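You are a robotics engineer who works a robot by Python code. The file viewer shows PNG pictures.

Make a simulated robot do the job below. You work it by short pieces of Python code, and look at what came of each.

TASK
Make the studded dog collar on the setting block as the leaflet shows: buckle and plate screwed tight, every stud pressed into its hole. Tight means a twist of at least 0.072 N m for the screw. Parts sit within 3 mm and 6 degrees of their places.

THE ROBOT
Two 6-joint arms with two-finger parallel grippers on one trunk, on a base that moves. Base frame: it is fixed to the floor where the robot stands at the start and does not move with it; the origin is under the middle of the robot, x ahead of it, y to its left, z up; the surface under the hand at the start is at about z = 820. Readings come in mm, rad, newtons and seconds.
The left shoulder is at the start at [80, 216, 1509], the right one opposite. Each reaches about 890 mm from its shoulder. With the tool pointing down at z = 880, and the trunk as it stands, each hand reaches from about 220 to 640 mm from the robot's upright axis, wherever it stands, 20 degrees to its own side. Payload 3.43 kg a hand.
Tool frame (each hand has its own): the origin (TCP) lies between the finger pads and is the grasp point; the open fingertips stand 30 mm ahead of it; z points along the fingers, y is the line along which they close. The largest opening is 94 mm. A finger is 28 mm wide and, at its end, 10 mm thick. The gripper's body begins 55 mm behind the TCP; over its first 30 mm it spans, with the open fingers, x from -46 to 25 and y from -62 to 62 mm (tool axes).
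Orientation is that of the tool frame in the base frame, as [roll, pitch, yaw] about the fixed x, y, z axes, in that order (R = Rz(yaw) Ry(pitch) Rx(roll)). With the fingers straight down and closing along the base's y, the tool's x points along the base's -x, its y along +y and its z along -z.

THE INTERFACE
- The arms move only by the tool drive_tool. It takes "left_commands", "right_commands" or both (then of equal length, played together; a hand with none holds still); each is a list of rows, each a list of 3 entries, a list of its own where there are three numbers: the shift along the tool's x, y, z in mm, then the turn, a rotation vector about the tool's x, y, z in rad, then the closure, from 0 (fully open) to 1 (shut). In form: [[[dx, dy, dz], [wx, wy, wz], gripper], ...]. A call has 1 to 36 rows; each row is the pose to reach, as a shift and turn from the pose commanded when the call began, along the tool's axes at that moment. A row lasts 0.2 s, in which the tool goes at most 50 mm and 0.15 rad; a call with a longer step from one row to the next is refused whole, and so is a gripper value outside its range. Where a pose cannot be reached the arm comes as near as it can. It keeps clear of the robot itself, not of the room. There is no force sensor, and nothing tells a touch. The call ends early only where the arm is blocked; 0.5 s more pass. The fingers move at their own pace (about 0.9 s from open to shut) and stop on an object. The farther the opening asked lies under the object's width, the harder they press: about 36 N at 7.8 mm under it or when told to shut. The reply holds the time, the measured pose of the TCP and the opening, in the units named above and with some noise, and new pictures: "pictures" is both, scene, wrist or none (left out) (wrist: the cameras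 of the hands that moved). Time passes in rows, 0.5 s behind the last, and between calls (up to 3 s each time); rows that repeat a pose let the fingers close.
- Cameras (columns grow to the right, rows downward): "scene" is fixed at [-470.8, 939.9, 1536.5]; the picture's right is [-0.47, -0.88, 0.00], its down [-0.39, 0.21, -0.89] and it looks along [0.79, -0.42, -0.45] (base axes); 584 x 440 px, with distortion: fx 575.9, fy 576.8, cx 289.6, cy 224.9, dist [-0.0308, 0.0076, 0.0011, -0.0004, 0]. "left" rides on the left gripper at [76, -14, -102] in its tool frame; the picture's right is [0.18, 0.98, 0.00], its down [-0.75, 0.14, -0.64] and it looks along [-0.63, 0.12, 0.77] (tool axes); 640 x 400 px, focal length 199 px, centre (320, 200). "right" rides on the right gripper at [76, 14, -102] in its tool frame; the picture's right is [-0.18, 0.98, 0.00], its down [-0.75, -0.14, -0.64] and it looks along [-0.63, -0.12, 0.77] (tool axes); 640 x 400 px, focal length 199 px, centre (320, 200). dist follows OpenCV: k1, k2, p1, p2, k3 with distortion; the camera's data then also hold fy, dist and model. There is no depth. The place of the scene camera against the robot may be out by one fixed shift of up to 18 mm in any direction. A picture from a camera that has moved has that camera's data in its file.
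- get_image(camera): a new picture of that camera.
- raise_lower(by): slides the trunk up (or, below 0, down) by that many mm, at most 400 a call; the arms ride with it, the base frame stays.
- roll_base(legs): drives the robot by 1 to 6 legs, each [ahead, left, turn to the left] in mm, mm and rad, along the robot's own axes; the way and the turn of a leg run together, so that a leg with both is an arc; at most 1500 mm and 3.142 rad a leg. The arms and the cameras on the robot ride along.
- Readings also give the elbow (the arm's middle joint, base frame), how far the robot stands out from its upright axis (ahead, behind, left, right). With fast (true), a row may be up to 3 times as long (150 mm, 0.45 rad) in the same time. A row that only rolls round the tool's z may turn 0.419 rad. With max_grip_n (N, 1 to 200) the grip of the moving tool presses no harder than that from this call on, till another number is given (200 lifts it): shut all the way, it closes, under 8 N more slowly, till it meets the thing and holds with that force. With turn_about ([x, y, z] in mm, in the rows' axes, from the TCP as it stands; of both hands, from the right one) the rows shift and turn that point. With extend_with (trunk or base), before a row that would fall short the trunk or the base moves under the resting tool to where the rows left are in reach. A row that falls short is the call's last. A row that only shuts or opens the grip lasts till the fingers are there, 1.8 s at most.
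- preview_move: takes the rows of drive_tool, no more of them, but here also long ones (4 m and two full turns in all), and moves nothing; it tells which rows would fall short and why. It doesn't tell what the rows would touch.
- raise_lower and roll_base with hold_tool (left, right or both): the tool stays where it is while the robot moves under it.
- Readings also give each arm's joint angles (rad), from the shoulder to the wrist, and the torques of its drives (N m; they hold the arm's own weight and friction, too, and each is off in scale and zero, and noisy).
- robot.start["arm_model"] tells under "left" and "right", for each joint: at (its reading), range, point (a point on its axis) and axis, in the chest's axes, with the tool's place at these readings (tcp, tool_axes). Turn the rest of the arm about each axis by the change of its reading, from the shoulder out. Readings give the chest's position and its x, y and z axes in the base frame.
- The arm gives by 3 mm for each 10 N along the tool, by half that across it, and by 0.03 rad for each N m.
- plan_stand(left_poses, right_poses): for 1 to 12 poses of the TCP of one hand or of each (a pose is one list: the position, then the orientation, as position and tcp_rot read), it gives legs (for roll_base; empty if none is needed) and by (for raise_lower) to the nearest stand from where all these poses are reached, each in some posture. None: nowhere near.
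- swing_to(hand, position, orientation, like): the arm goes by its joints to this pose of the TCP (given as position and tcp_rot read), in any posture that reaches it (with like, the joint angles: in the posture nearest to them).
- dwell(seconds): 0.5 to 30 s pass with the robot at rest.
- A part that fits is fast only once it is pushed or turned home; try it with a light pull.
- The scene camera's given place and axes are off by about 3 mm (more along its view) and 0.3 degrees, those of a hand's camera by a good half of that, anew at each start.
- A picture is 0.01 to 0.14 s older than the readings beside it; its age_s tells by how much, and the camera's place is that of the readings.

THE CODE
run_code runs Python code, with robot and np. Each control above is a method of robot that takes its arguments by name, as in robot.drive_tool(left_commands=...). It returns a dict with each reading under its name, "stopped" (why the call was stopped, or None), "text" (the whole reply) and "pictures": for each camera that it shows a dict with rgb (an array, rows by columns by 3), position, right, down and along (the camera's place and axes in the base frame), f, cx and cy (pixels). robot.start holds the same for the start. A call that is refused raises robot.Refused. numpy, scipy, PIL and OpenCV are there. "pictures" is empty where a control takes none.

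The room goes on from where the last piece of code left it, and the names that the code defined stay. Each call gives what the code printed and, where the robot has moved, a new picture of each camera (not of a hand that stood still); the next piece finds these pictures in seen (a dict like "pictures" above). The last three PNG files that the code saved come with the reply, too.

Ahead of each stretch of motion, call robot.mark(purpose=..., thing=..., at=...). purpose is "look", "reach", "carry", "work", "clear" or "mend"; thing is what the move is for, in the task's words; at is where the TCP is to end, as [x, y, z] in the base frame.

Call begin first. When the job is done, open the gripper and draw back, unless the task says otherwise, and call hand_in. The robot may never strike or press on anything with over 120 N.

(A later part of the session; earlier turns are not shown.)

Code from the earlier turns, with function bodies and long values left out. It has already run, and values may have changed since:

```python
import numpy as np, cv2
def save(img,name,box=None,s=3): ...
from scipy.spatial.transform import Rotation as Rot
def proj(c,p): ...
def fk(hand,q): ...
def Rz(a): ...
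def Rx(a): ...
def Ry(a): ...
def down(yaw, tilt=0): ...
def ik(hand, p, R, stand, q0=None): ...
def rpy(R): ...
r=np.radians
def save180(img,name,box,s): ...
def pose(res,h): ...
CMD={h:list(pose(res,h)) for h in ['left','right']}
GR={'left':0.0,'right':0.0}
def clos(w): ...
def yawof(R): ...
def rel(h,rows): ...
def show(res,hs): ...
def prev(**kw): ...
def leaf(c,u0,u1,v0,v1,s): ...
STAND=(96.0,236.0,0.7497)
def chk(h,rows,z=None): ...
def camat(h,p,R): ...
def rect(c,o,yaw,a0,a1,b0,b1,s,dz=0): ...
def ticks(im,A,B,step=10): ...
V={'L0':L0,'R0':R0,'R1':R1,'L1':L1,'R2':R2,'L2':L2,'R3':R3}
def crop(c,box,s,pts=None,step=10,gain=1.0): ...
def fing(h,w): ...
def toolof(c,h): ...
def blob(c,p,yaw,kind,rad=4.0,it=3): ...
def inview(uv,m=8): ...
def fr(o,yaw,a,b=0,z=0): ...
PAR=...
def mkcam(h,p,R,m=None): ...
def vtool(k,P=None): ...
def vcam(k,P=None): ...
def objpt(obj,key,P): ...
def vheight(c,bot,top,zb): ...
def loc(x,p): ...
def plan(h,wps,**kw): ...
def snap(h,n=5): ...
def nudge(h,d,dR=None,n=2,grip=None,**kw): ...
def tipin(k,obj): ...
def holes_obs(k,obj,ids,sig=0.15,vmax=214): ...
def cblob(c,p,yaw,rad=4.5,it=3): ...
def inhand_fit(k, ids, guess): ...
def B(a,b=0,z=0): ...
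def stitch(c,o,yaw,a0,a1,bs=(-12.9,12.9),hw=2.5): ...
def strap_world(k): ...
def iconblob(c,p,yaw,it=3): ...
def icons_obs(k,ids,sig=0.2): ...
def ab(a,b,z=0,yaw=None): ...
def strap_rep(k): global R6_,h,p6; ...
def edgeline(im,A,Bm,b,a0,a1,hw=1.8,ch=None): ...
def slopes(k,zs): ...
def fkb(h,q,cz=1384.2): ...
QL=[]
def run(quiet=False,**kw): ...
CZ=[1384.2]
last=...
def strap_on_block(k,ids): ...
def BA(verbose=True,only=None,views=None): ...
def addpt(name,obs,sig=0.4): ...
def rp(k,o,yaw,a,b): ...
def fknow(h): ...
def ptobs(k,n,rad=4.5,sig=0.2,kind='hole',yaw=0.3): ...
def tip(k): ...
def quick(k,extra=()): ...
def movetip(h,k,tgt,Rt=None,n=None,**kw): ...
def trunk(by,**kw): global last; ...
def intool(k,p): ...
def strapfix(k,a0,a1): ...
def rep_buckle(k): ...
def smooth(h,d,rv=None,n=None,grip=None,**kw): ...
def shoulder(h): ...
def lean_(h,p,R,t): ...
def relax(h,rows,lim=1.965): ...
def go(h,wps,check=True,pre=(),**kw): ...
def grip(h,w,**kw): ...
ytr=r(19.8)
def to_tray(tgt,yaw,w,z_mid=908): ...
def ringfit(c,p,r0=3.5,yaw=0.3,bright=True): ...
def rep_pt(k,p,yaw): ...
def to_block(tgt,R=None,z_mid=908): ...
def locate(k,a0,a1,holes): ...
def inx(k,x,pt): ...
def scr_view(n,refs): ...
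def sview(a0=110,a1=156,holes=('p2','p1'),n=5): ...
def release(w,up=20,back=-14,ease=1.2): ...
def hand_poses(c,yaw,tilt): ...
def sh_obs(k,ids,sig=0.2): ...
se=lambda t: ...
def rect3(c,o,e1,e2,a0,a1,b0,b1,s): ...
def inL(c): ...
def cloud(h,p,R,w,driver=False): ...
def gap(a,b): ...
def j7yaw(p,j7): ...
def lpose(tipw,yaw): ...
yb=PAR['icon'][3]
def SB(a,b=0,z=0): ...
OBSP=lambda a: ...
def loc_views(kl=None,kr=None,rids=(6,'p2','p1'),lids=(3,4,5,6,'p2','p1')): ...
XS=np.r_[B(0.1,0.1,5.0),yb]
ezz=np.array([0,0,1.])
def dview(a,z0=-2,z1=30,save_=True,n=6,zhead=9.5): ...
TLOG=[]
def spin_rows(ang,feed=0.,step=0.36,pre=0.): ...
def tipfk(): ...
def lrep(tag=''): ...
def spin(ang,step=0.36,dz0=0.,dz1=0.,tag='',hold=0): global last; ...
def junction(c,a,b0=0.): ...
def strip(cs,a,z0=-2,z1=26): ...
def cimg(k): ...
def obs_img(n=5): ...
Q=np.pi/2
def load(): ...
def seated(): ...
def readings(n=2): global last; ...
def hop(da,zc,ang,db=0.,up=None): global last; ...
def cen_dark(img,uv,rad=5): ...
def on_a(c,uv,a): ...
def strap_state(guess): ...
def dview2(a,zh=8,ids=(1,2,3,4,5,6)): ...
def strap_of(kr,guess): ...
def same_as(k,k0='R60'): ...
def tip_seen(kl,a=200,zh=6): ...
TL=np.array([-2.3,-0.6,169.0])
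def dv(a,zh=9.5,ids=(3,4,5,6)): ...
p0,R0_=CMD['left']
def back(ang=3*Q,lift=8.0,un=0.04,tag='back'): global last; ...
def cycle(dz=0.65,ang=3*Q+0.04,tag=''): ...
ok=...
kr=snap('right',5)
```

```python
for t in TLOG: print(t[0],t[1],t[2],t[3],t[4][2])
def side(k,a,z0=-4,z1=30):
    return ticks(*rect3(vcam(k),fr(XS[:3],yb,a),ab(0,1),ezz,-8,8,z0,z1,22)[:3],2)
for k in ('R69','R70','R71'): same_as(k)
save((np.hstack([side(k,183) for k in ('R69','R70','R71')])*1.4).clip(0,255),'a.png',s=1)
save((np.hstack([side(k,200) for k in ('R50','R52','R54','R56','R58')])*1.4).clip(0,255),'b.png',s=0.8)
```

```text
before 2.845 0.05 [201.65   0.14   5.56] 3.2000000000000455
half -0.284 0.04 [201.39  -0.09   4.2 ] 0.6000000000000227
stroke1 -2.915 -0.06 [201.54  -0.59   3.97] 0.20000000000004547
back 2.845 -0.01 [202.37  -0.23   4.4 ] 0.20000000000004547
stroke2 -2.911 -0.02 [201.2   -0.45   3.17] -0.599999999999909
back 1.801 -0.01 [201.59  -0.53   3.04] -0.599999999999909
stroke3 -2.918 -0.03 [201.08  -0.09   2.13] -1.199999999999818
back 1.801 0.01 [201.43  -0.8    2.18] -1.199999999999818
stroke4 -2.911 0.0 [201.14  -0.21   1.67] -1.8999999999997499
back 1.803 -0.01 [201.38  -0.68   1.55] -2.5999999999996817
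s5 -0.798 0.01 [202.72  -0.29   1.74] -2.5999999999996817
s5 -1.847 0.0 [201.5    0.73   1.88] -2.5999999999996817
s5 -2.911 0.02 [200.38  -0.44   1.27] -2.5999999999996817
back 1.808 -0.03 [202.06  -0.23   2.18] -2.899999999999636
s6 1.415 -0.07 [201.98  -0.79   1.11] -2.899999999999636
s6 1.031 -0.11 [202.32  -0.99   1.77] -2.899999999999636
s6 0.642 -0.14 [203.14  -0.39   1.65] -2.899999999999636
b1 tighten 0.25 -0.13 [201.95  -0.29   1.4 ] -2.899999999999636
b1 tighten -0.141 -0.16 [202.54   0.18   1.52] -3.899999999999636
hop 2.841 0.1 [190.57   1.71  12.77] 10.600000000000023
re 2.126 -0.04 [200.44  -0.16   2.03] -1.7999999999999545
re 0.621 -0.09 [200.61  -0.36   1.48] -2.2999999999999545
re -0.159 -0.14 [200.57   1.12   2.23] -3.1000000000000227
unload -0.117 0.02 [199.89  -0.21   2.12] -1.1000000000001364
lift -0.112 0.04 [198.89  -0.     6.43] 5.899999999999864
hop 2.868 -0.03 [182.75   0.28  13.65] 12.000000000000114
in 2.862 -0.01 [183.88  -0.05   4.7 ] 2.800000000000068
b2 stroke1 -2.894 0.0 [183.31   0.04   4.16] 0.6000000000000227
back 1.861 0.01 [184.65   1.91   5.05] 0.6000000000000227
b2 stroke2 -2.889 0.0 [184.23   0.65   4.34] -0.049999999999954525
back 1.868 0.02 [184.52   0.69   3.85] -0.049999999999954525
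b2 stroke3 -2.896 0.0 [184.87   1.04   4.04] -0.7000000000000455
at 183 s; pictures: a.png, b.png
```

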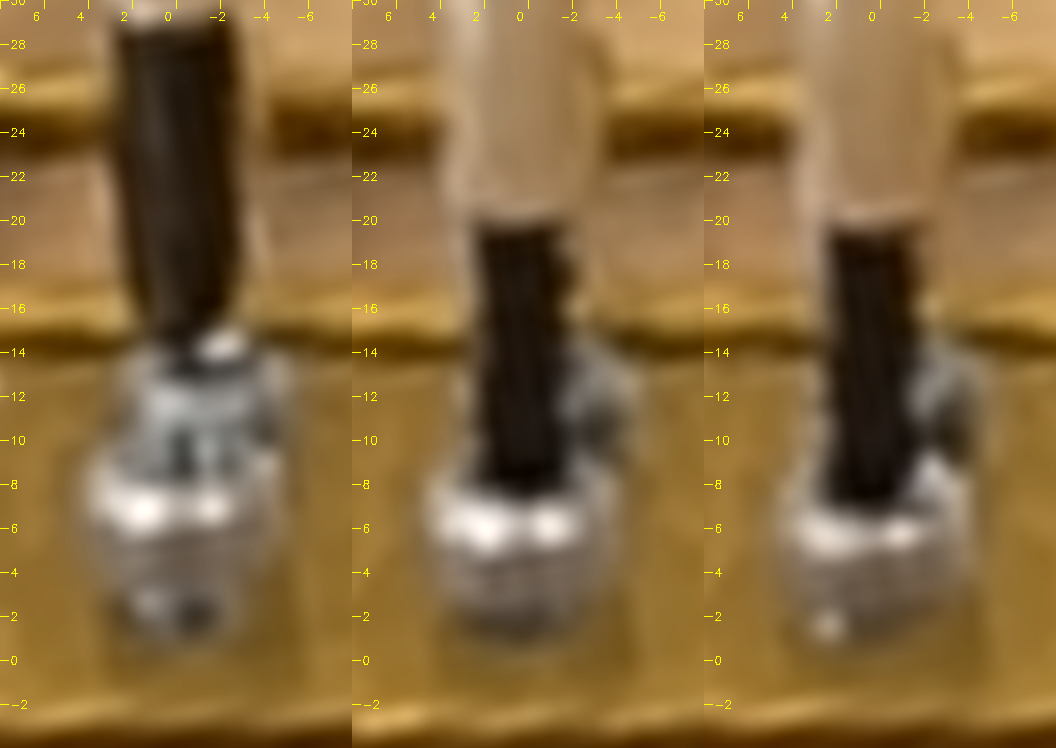

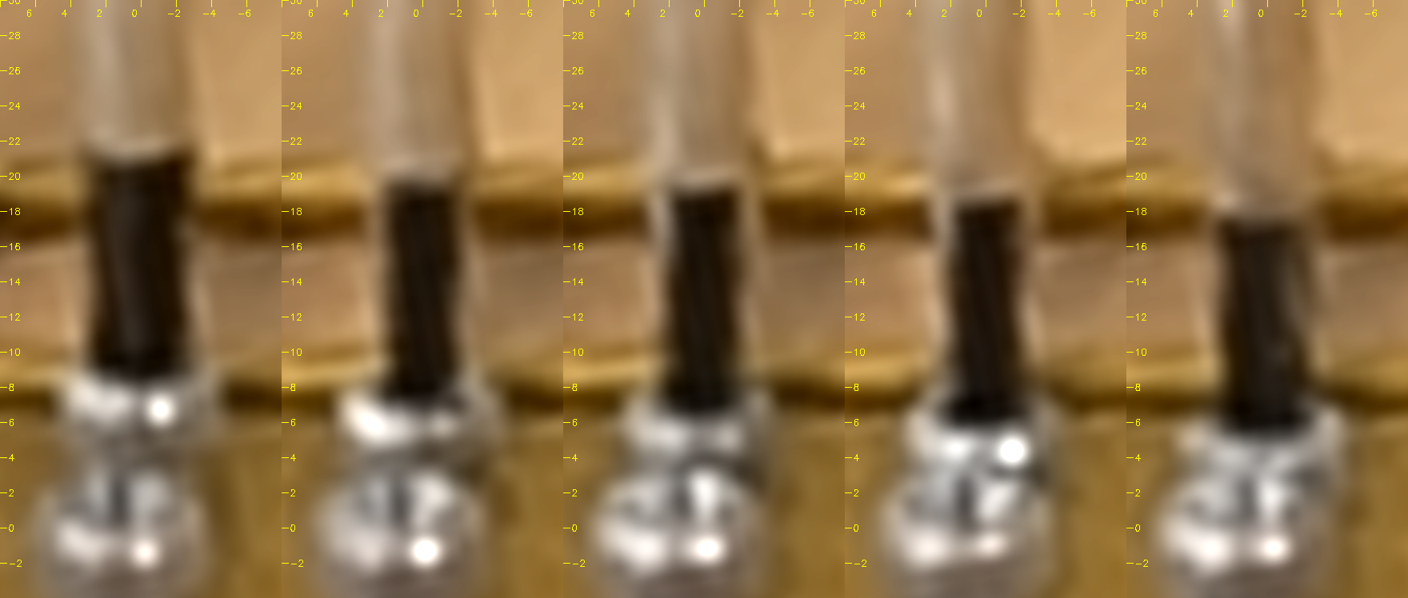

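```python
ok=cycle(dz=0.5,tag='b2 stroke4')
if ok: ok=cycle(dz=0.5,tag='b2 stroke5')
kr=snap('right',5); same_as(kr); strap_of(kr,(0,0))
save((np.hstack([side(k,183) for k in ('R69','R70','R71',kr)])*1.4).clip(0,255),'a.png',s=1)
```

```text
back J7 1.861 lag 3.0 mrad tq7 0.03 tq2 10.9 tip [184.3    1.02   4.1 ] cmd [184.46  -0.39  -0.7 ] t 186.5
b2 stroke4 J7 -2.897 lag 1.5 mrad tq7 -0.04 tq2 11.2 tip [183.41   0.33   2.84] cmd [184.46  -0.39  -1.2 ] t 189.9
back J7 1.857 lag -1.0 mrad tq7 0.00 tq2 10.7 tip [183.99   0.12   2.8 ] cmd [184.46  -0.39  -1.2 ] t 193.6
b2 stroke5 J7 -2.890 lag 8.5 mrad tq7 0.04 tq2 10.4 tip [183.56   0.83   3.6 ] cmd [184.46  -0.39  -1.7 ] t 197.0
R72 tool by camera [531.73 618.79 942.06] off cmd [-1.1   0.77  3.44] rot off [ 0.48 -0.05 -0.07]
[[107.4    0.23  -0.23]
 [129.4    0.33  -0.35]
 [157.4    0.29  -0.41]]
at 197 s; pictures: scene, b.png, a.png
```

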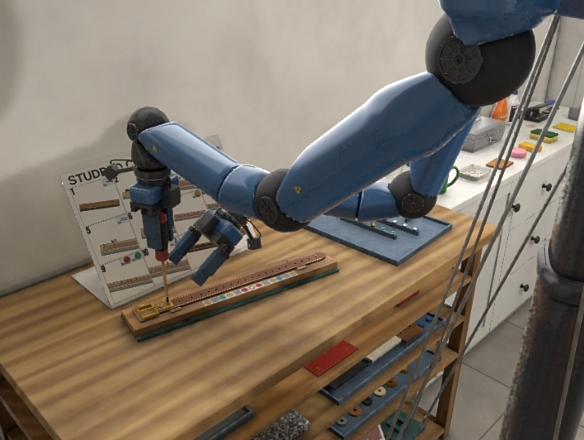

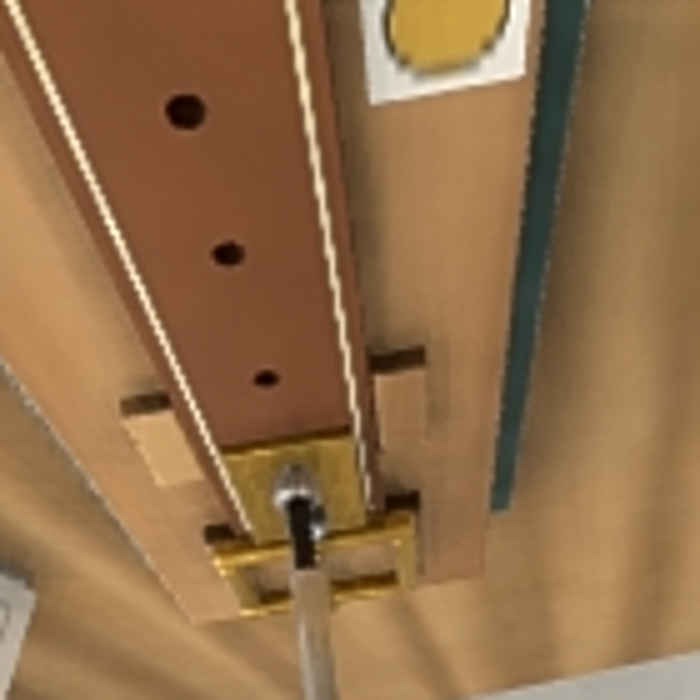

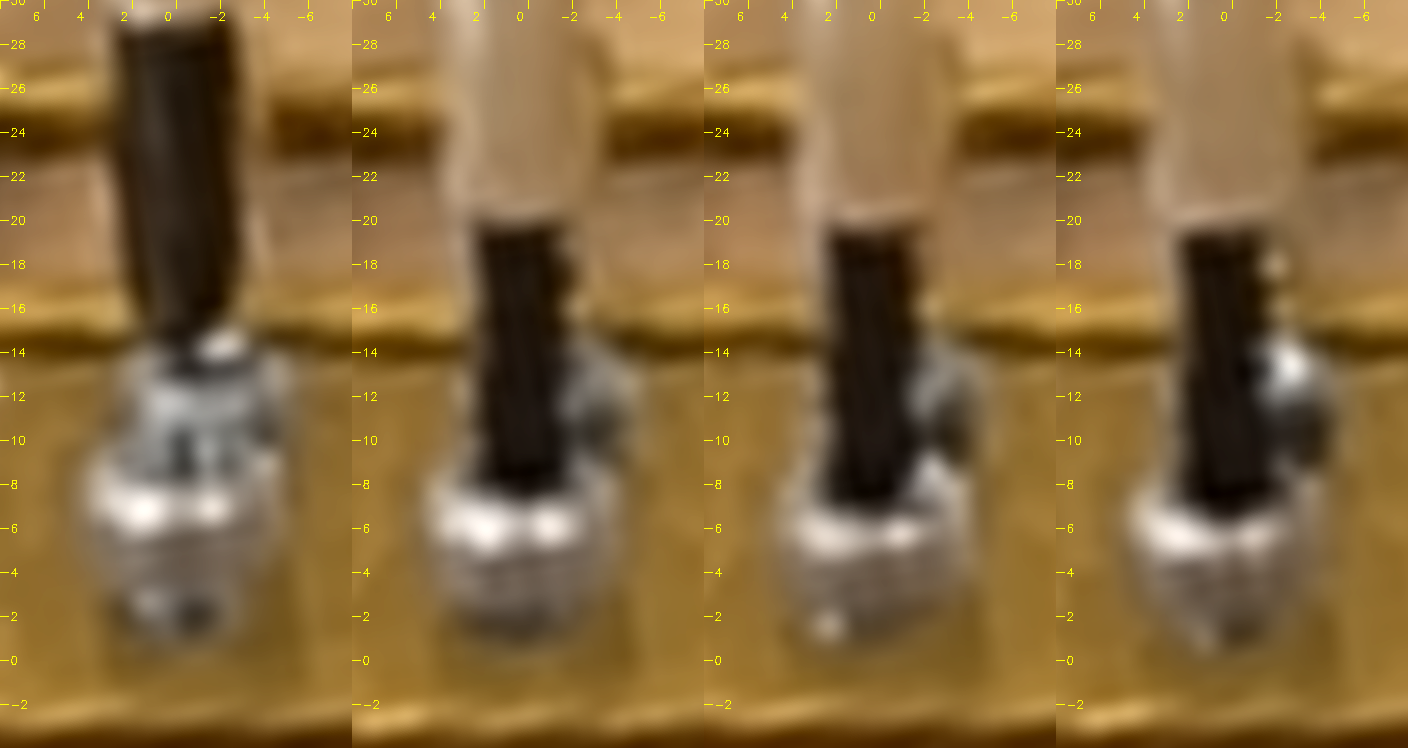

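```python
spin(0,dz0=-8.5,tag='lift')
kr=snap('right',5); same_as(kr); strap_of(kr,(0,1))
save((np.hstack([side(k,183) for k in ('R69','R72',kr)])*1.4).clip(0,255),'a.png',s=1)
```

```text
lift J7 -2.897 lag 1.5 mrad tq7 -0.05 tq2 14.1 tip [184.21   0.47   8.63] cmd [184.46  -0.39   6.8 ] t 197.9
R73 tool by camera [532.23 619.19 941.89] off cmd [-0.61  1.17  3.27] rot off [ 0.45 -0.02 -0.07]
[[107.4   -0.19  -0.36]
 [129.4   -0.2   -0.32]
 [157.4   -0.11  -0.4 ]]
at 198 s; pictures: scene, left, b.png, a.png
```

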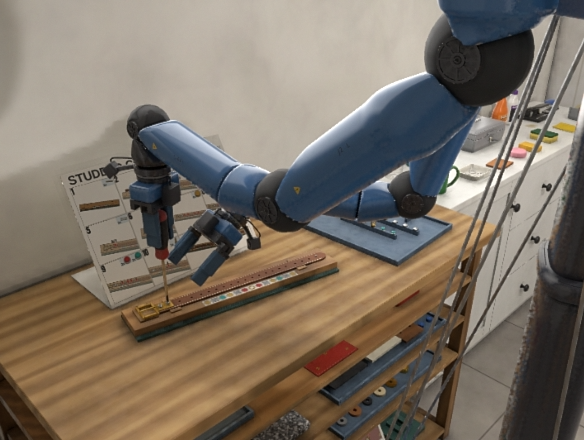

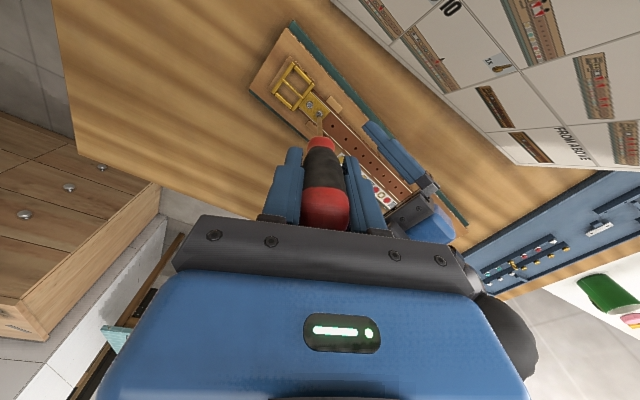

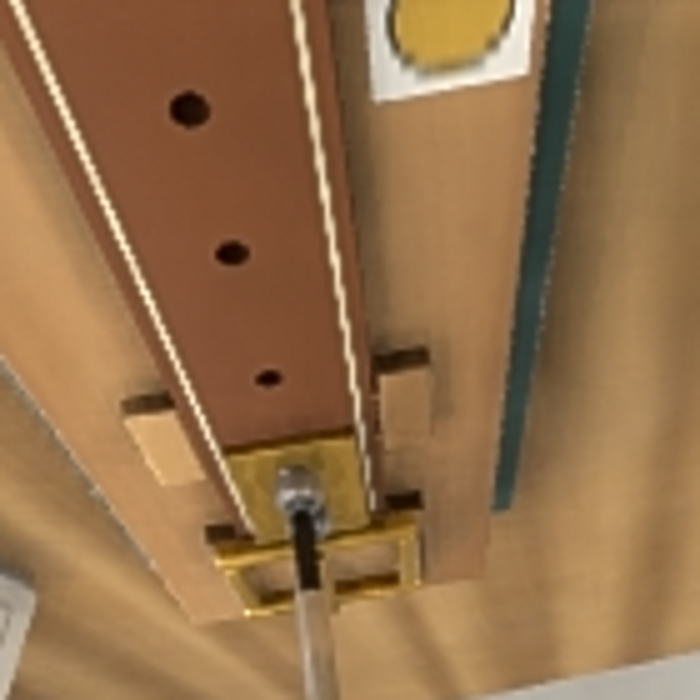

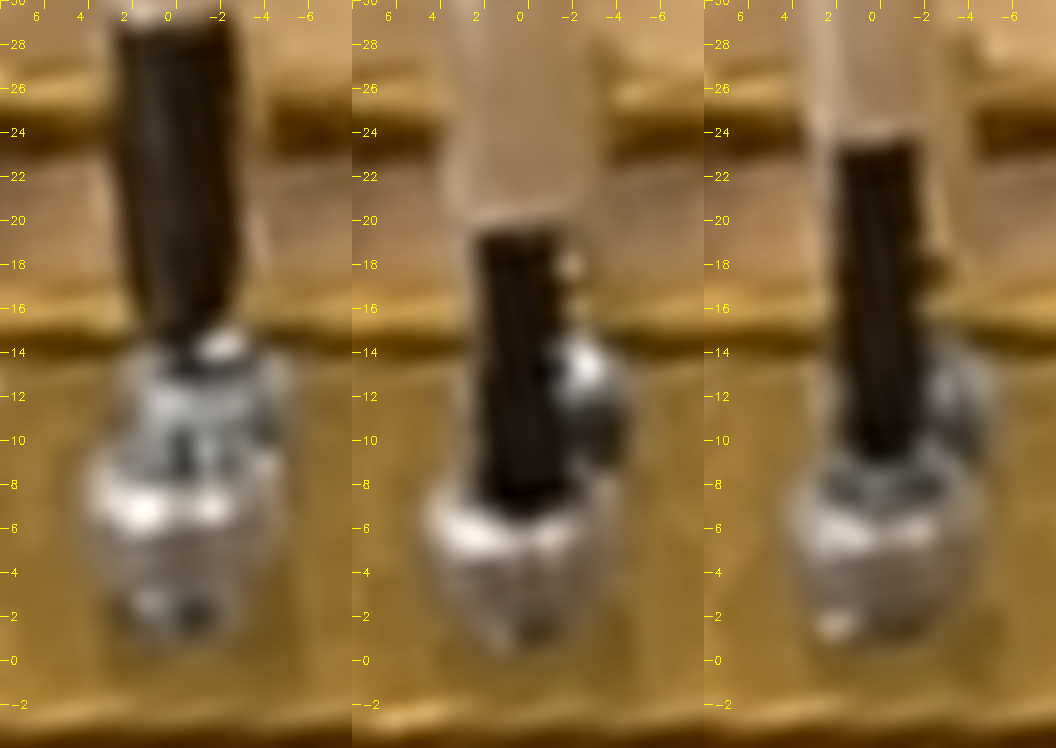

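```python
spin(-3*Q,step=0.415,dz0=-2.5,dz1=10.2,tag='back')
spin(3*Q,dz0=0.5,step=0.38,tag='b2 stroke6')
kr=snap('right',6); same_as(kr); strap_of(kr,(0,0))
save((np.hstack([side(k,183) for k in ('R69','R72',kr)])*1.4).clip(0,255),'a.png',s=1)
```

```text
back J7 1.824 lag 6.0 mrad tq7 -0.03 tq2 11.1 tip [183.96   1.2    3.01] cmd [184.46  -0.39  -0.9 ] t 201.4
b2 stroke6 J7 -2.889 lag 9.5 mrad tq7 -0.02 tq2 11.2 tip [182.85   0.76   2.79] cmd [184.46  -0.39  -1.4 ] t 204.7
R74 tool by camera [531.71 618.99 941.91] off cmd [-1.13  0.97  3.3 ] rot off [ 0.46 -0.05 -0.06]
[[107.4    0.47  -0.37]
 [129.4    0.5   -0.41]
 [157.4    0.61  -0.49]]
at 205 s; pictures: scene, left, b.png, a.png
```

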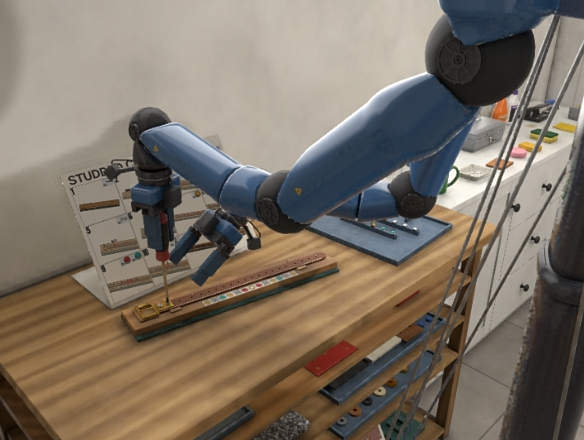

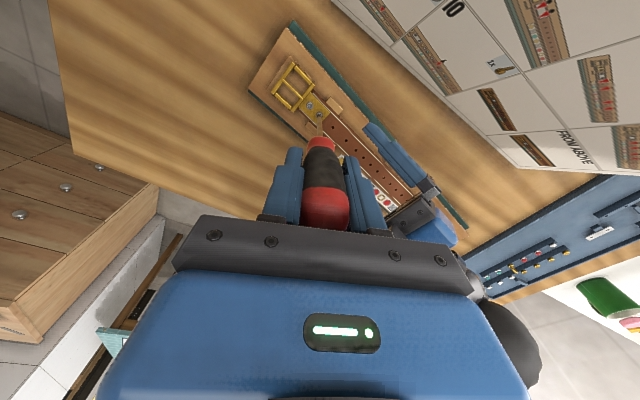

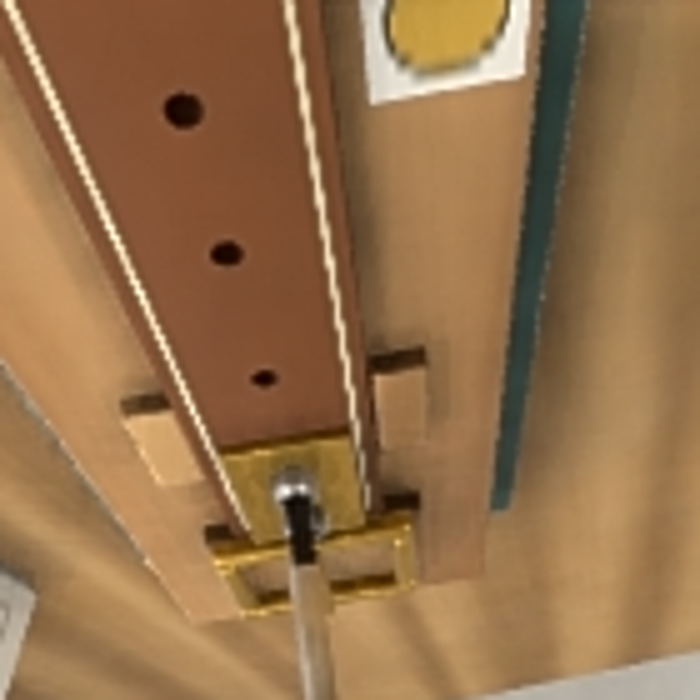

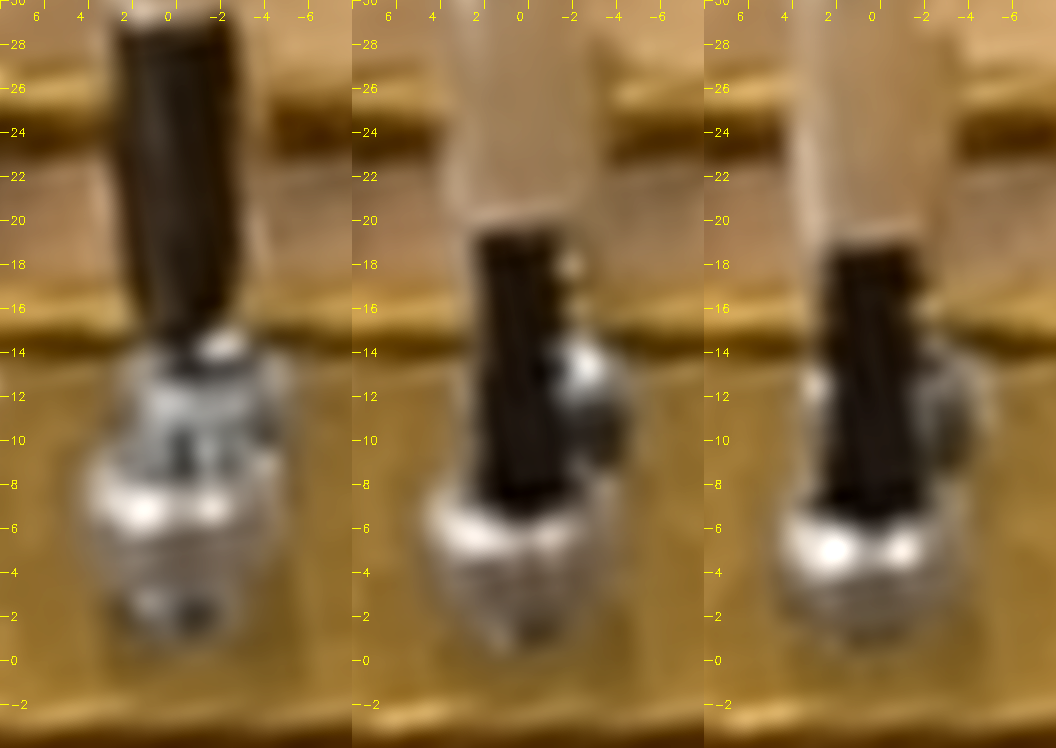

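```python
def cyc(dz=0.55,ang=3*Q,tag='',lift=10.5):
    z0=tipfk()[2]; spin(-3*Q,step=0.415,dz0=-lift,dz1=lift,tag='back')
    t=tipfk(); tc=loc(XS,CMD['left'][0]+CMD['left'][1]@TL)
    if t[2]>z0+1.6 or np.linalg.norm(t[:2]-tc[:2])>2.8 or abs(load()[0])>0.09: print('not in?'); return False
    spin(ang,dz0=dz,step=0.38,tag=tag); return abs(load()[0])<0.06
ok=cyc(tag='b2 stroke7')
kr=snap('right',6); same_as(kr); strap_of(kr,(0,0))
save((np.hstack([side(k,183) for k in ('R69','R74',kr)])*1.4).clip(0,255),'a.png',s=1)
```

```text
back J7 1.819 lag 1.0 mrad tq7 0.04 tq2 10.8 tip [183.98  -0.15   1.75] cmd [184.46  -0.39  -1.4 ] t 208.6
b2 stroke7 J7 -2.890 lag 8.5 mrad tq7 0.02 tq2 10.9 tip [184.12   0.91   1.84] cmd [184.46  -0.39  -1.95] t 211.9
R75 tool by camera [531.38 619.6  941.11] off cmd [-1.46  1.58  2.49] rot off [ 0.55 -0.04 -0.09]
[[107.4    0.66  -0.22]
 [129.4    0.69  -0.29]
 [157.4    0.8   -0.43]]
at 212 s; pictures: scene, b.png, a.png
```

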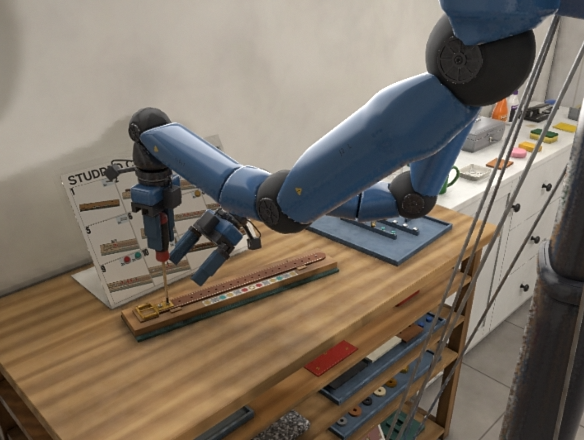

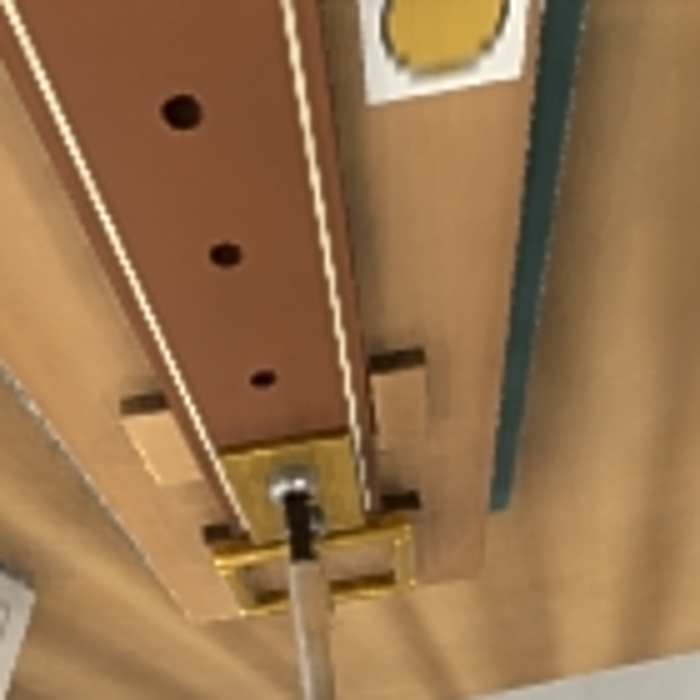

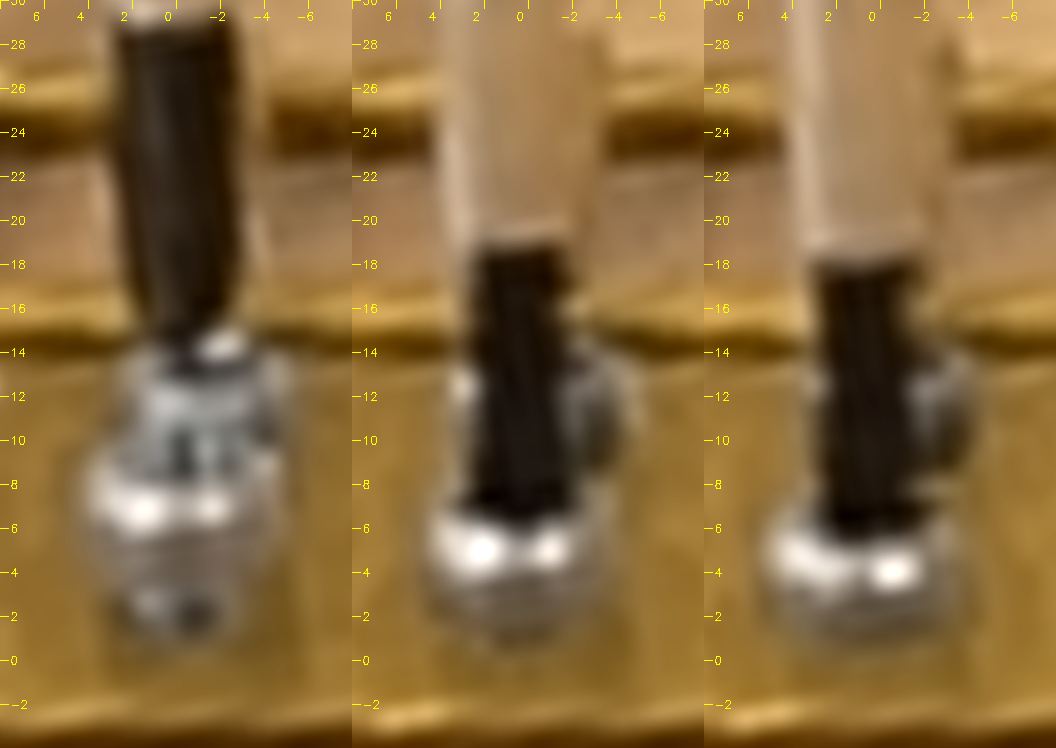

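```python
ok=cyc(ang=2.3,tag='b2 stroke8a')
if ok:
    spin(1.2,step=0.4,tag='8b')
    if abs(load()[0])<0.11: spin(1.2,step=0.4,dz0=0.3,tag='8c')
kr=snap('right',6); same_as(kr); strap_of(kr,(0,0))
save((np.hstack([side(k,183) for k in ('R69','R75',kr)])*1.4).clip(0,255),'a.png',s=1)
```

```text
back J7 1.817 lag -1.0 mrad tq7 0.03 tq2 10.6 tip [184.13   0.56   1.6 ] cmd [184.46  -0.39  -1.95] t 215.6
b2 stroke8a J7 -0.485 lag 4.1 mrad tq7 -0.02 tq2 11.3 tip [183.64   0.37   2.11] cmd [184.46  -0.39  -2.5 ] t 217.9
8b J7 -1.688 lag 2.1 mrad tq7 -0.03 tq2 10.6 tip [184.33   0.76   1.74] cmd [184.46  -0.39  -2.5 ] t 219.1
8c J7 -2.885 lag 1.2 mrad tq7 -0.03 tq2 10.0 tip [183.99   1.9    2.11] cmd [184.46  -0.39  -2.8 ] t 220.5
R76 tool by camera [531.48 619.6  941.13] off cmd [-1.35  1.58  2.51] rot off [ 0.56 -0.04 -0.09]
[[107.4    0.64  -0.3 ]
 [129.4    0.67  -0.37]
 [157.4    0.8   -0.53]]
at 220 s; pictures: scene, b.png, a.png
```

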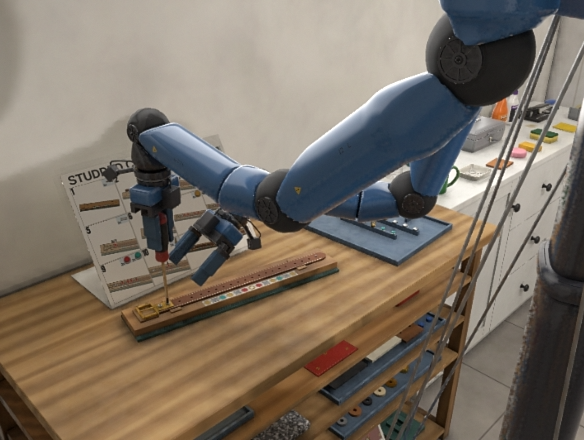

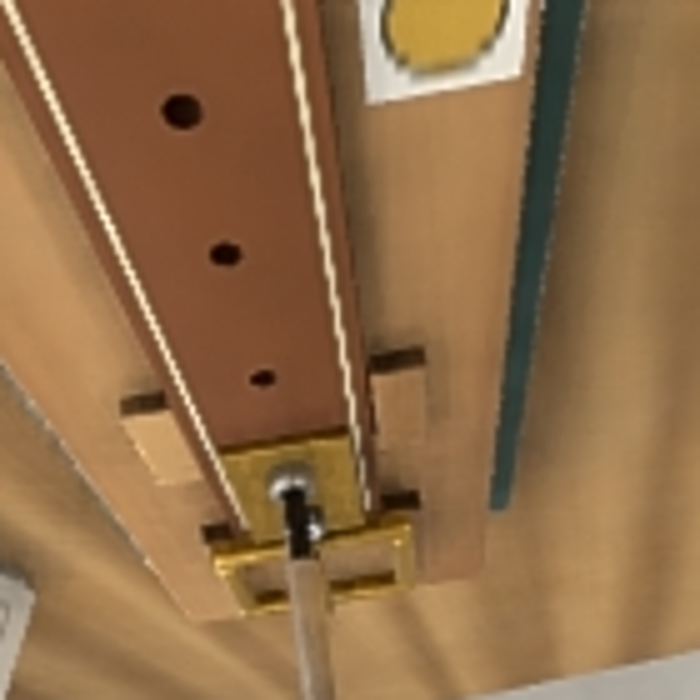

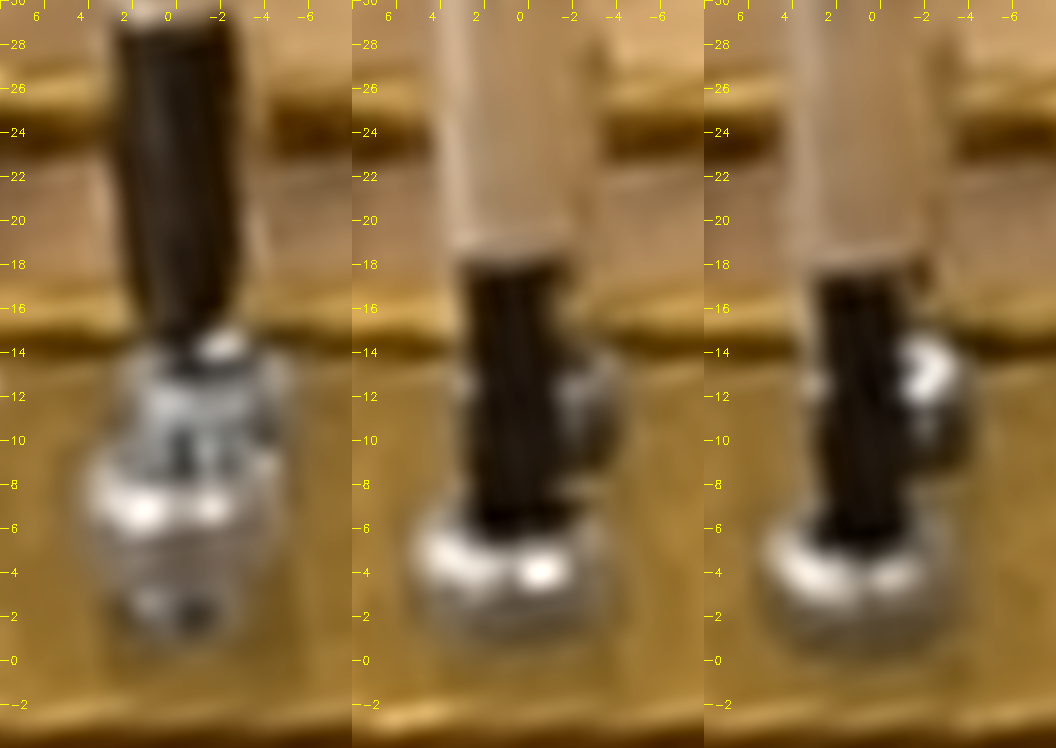

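```python
ok=cyc(dz=0.2,ang=1.15,tag='b2 stroke9')
def tighten(lim=0.135,tag='t'):
    while abs(load()[0])<lim and last['left_joint angles'][6]>-2.45:
        j=last['left_joint angles'][6]; st=0.78 if load()[0]<0.09 and j>-2.1 else 0.4
        spin(st,step=0.4,tag=tag)
    print(load())
tighten()
```

```text
back J7 1.834 lag 3.6 mrad tq7 -0.01 tq2 10.5 tip [184.88   0.3    1.75] cmd [184.46  -0.39  -2.8 ] t 224.2
b2 stroke9 J7 0.688 lag 10.1 mrad tq7 -0.10 tq2 10.5 tip [184.3   -0.63   0.92] cmd [184.46  -0.39  -3.  ] t 225.7
t J7 0.284 lag 7.7 mrad tq7 -0.07 tq2 10.8 tip [184.71   0.21   1.65] cmd [184.46  -0.39  -3.  ] t 226.3
t J7 -0.492 lag 14.7 mrad tq7 -0.16 tq2 10.9 tip [185.36   0.77   2.27] cmd [184.46  -0.39  -3.  ] t 227.2
(0.16, np.float64(14.725413194977666))
at 227 s; pictures: scene, left
```

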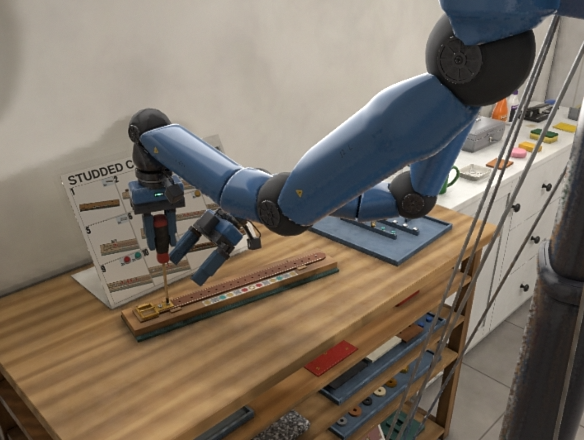

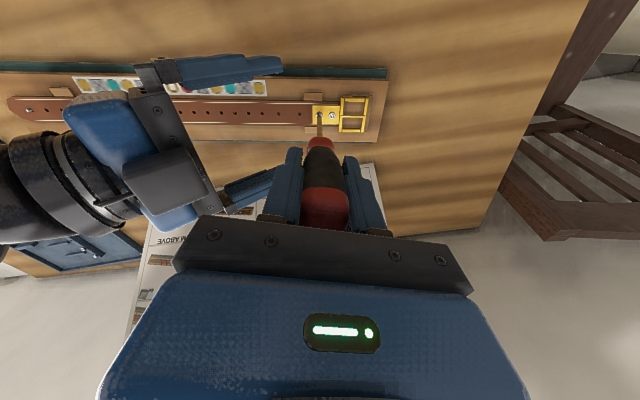

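```python
spin(0.3,step=0.4,tag='t'); tq=load()[0]
if tq>0.125:
    robot.mark(purpose='clear',thing='second buckle screw',at=[float(x) for x in CMD['left'][0]+[0,0,10]])
    spin(-0.05,dz1=-2.0,tag='unload')
    if abs(load()[0])<0.07:
        spin(0,dz0=-7.5,tag='lift')
        kr=snap('right',6); same_as(kr); strap_of(kr,(0,0))
        save((np.hstack([side(k,183) for k in ('R69','R76',kr)])*1.4).clip(0,255),'a.png',s=1)
```

```text
t J7 -0.796 lag 11.5 mrad tq7 -0.21 tq2 10.9 tip [184.64   0.06   1.59] cmd [184.46  -0.39  -3.  ] t 227.8
unload J7 -0.757 lag 0.4 mrad tq7 0.02 tq2 12.3 tip [183.53  -0.66   1.58] cmd [184.46  -0.39  -1.  ] t 228.4
lift J7 -0.757 lag 0.4 mrad tq7 -0.01 tq2 13.3 tip [182.18  -0.14   7.61] cmd [184.46  -0.39   6.5 ] t 229.3
R77 tool by camera [532.41 620.4  941.36] off cmd [-0.43  2.38  2.75] rot off [ 0.53 -0.03 -0.1 ]
[[107.4    0.11  -0.75]
 [129.4    0.12  -0.67]
 [157.4    0.13  -0.59]]
at 229 s; pictures: scene, left, b.png, a.png
```

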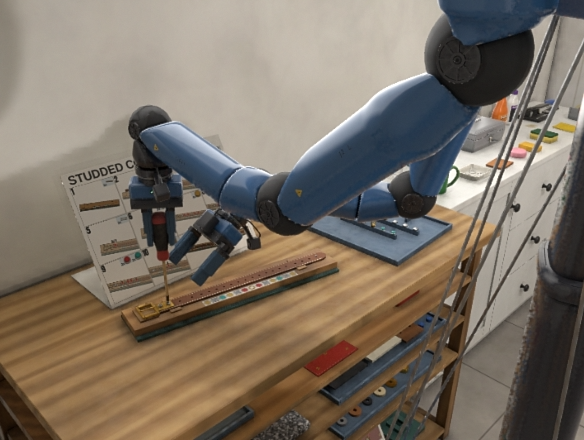

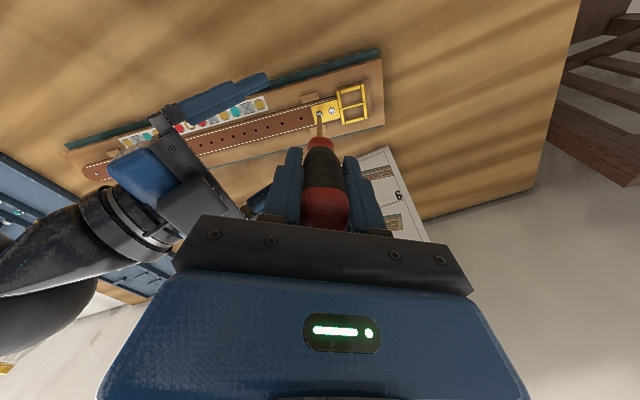

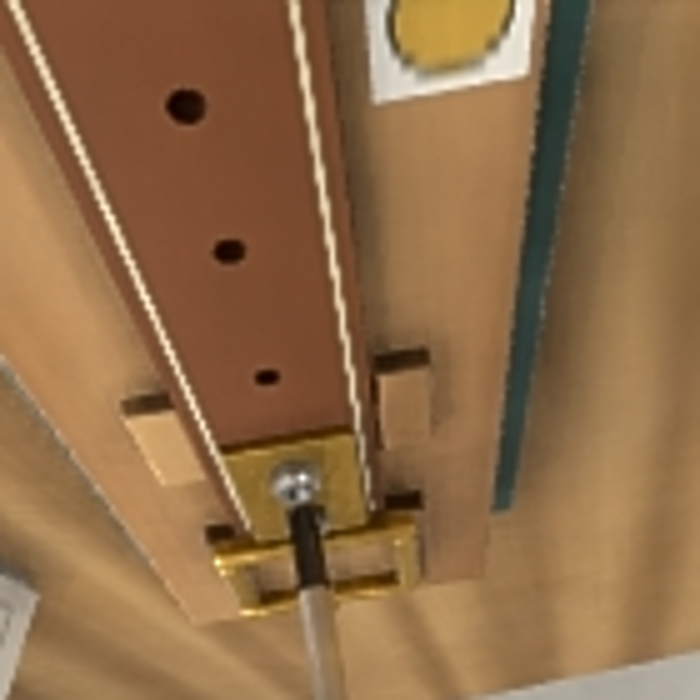

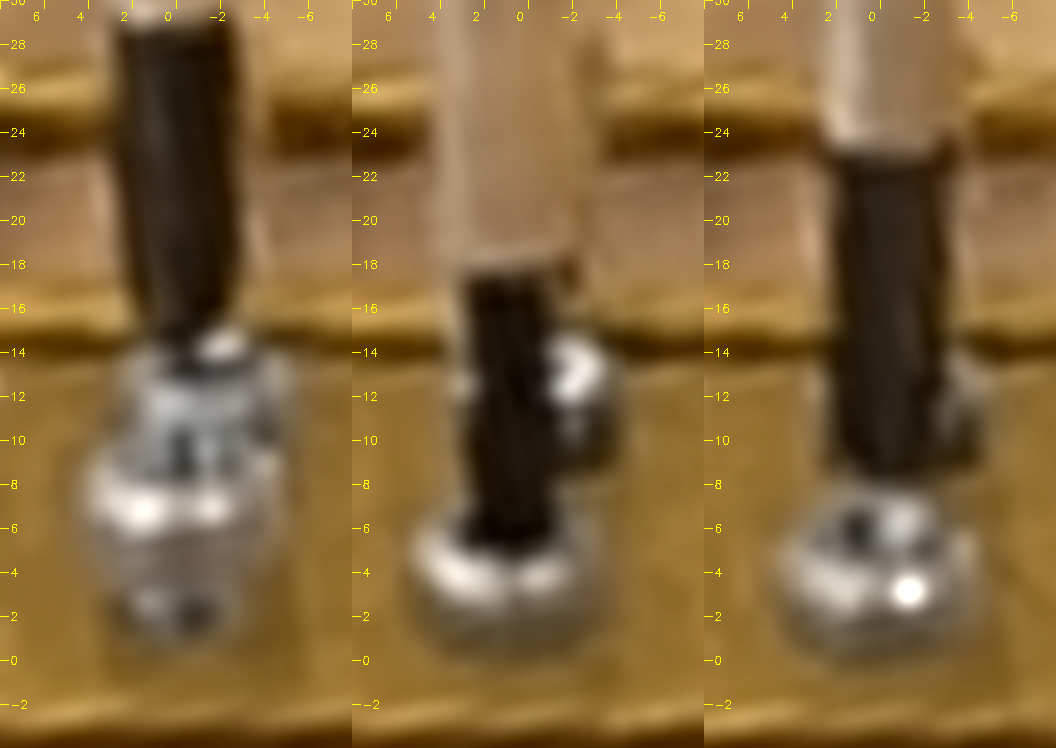

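```python
pc=(PAR['p_pl1']+PAR['p_pl2'])/2; print(pc,PAR['p_pl1'],PAR['p_pl2'])
cand=[]
for k in V:
    c=vcam(k); uv=proj(c,pc); d=np.linalg.norm(c['position']-pc)
    if inview(uv,25) and (pc-c['position'])@c['along']>0 and d<330: cand.append((round(d),k,uv.round(),loc(np.r_[pc,ytr],c['position']).round()))
for x in sorted(cand,key=lambda x:x[0]): print(x)
```

```text
[830.67  74.49 837.04] [843.85  79.2  837.  ] [817.49  69.78 837.09]
(157, 'R34', array([203.,  98.]), array([-18., -76., 136.]))
(158, 'R33', array([205.,  98.]), array([-18., -76., 137.]))
(163, 'R24', array([228., 144.]), array([-49., -77., 136.]))
(163, 'R25', array([228., 145.]), array([-49., -77., 136.]))
(167, 'R32', array([213., 100.]), array([-21., -76., 147.]))
(177, 'R23', array([234., 141.]), array([-52., -77., 151.]))
(178, 'R35', array([219.,  91.]), array([-18., -77., 159.]))
(180, 'R26', array([235., 132.]), array([-48., -77., 156.]))
(181, 'R17', array([62., 68.]), array([  25., -130.,  123.]))
(203, 'R16', array([109.,  69.]), array([  23., -132.,  152.]))
(204, 'R18', array([117.,  74.]), array([  19., -134.,  153.]))
(206, 'R5', array([405., 220.]), array([-148.,   56.,  132.]))
(207, 'R6', array([407., 217.]), array([-147.,   58.,  134.]))
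(239, 'R4', array([398., 182.]), array([-141.,   61.,  183.]))
(239, 'R7', array([394., 190.]), array([-148.,   59.,  178.]))
(309, 'R42', array([235., 277.]), array([-250., -135.,  123.]))
(309, 'R43', array([235., 277.]), array([-249., -135.,  122.]))
(324, 'R41', array([242., 254.]), array([-249., -135.,  157.]))
(327, 'R44', array([244., 249.]), array([-249., -135.,  165.]))
at 229 s; pictures: none, as the robot has not moved
```

```python
ims=[ticks(*rect(vcam(k),pc,ytr,-34,34,-26,26,9)[:3],4) for k in ('R34','R24','R17','R5')]
save((np.vstack([np.hstack(ims[:2]),np.hstack(ims[2:])])*1.2).clip(0,255),'a.png',s=1)
ea=np.array([np.cos(ytr),np.sin(ytr),0]); eb=np.array([np.sin(ytr),-np.cos(ytr),0])
ims=[ticks(*rect3(vcam(k),pc-eb*9,ea,ezz,-30,30,-16,8,12)[:3],2) for k in ('R17','R16')]
save((np.vstack(ims)*1.3).clip(0,255),'b.png',s=1.5)
```

```text
at 229 s; pictures: a.png, b.png
```

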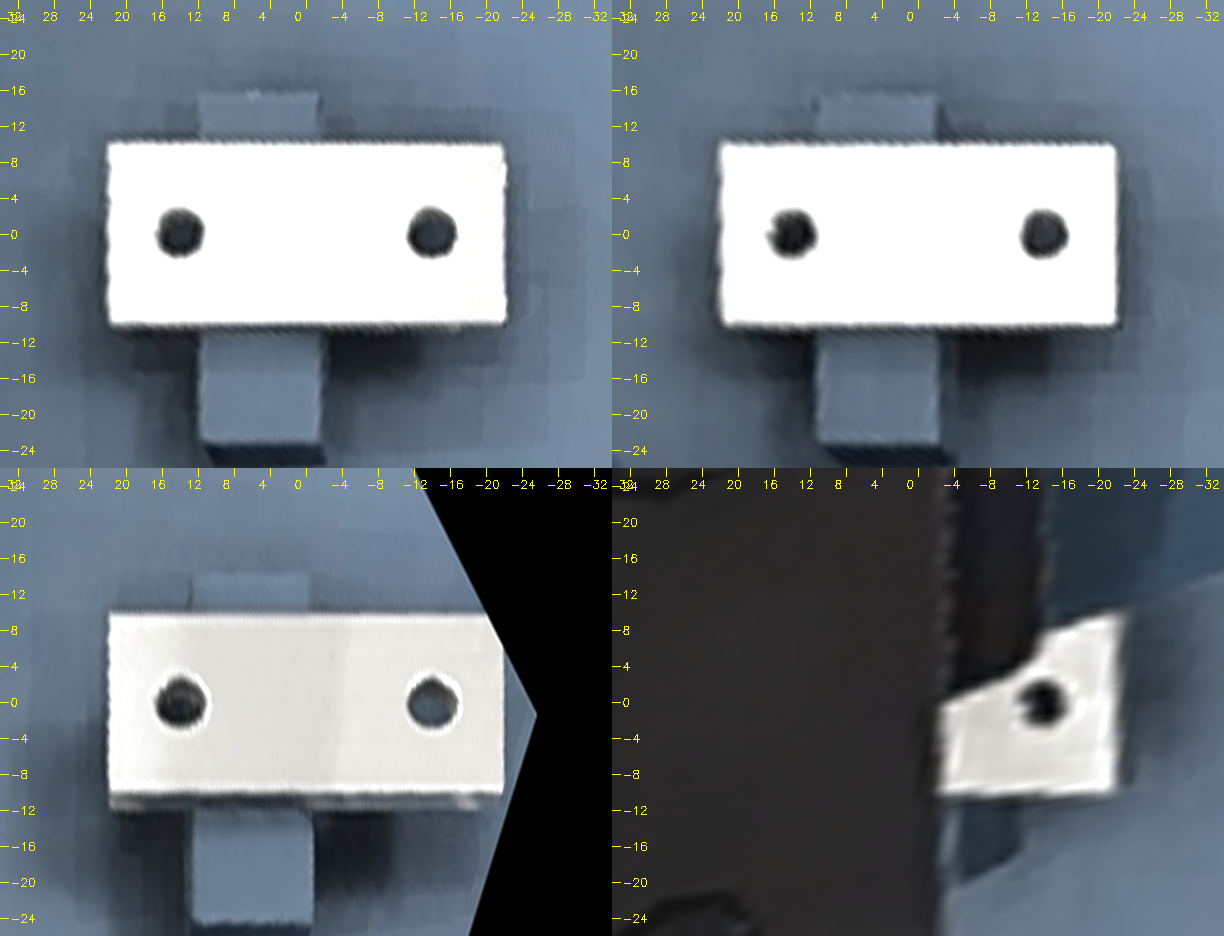

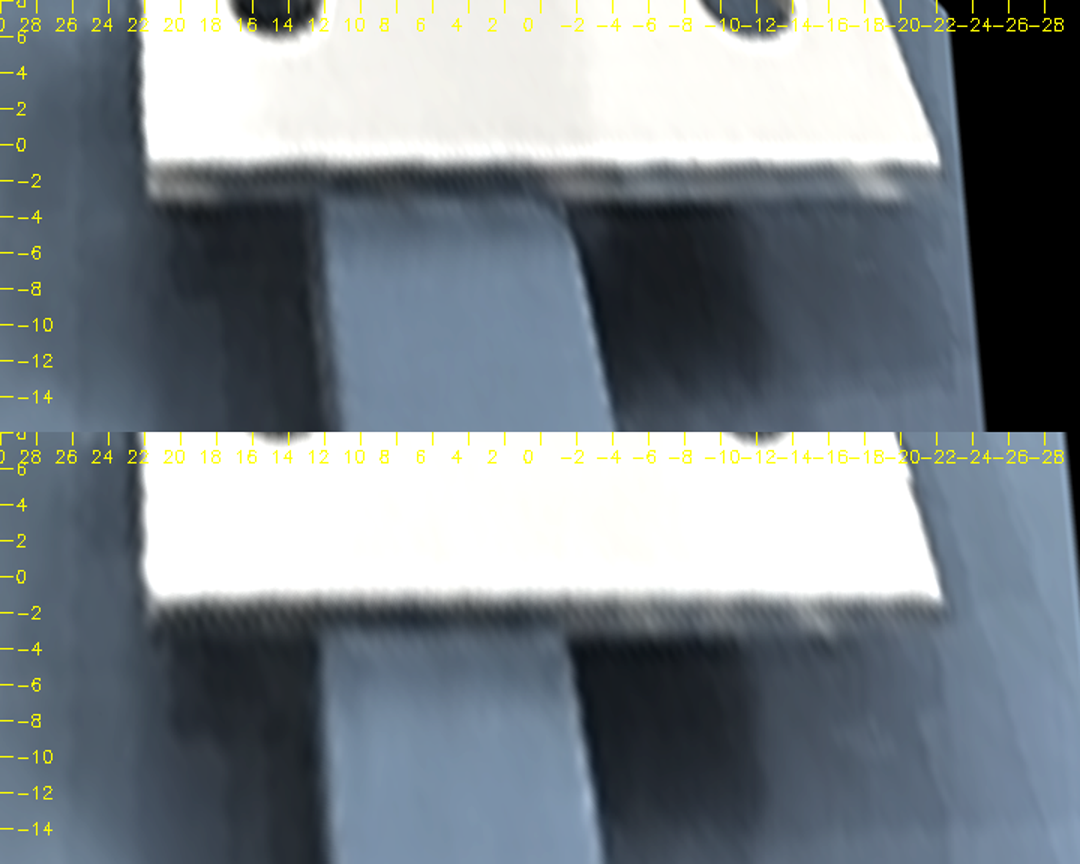

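```python
pL,RL=CMD['left']
ax=np.array([np.sin(r(38)),-np.cos(r(38)),0])
Rp=Rot.from_rotvec(ax*r(35)).as_matrix()@RL; print(Rp[:,2])
PARK=(np.array([425,790,1100.]),Rp)
rowsL=relax('left',plan('left',[(pL+[0,0,22],None,None),(PARK[0],Rp,None)]))
rowsR=relax('right',plan('right',[((568,490,985),down(r(85),r(25)),clos(32)),((640,300,1004),down(r(58)),None)]))
print(len(rowsL),len(rowsR))
n=max(len(rowsL),len(rowsR)); rl=rowsL+[rowsL[-1]]*(n-len(rowsL)); rr_=rowsR+[rowsR[-1]]*(n-len(rowsR))
print(robot.preview_move(left_commands=rel('left',rl),right_commands=rel('right',rr_))['text'])
print(min(gap(cloud('left',a[0],a[1],30,True),cloud('right',b[0],b[1],94)) for a,b in zip(rl,rr_)))
print(rl[-1][0]+rl[-1][1]@TL, rr_[-1][0], rr_[-1][1][:,2])
```

```text
[ 0.45  0.35 -0.82]
lean [0, 0, 0, 0, 0, 0, 0, 1, 3, 6, 10, 11]
8 12
every row is in reach
39.171988099615724
[503.25 848.26 961.98] [ 640.  300. 1004.] [ 0.17  0.08 -0.98]
at 229 s; pictures: scene
```

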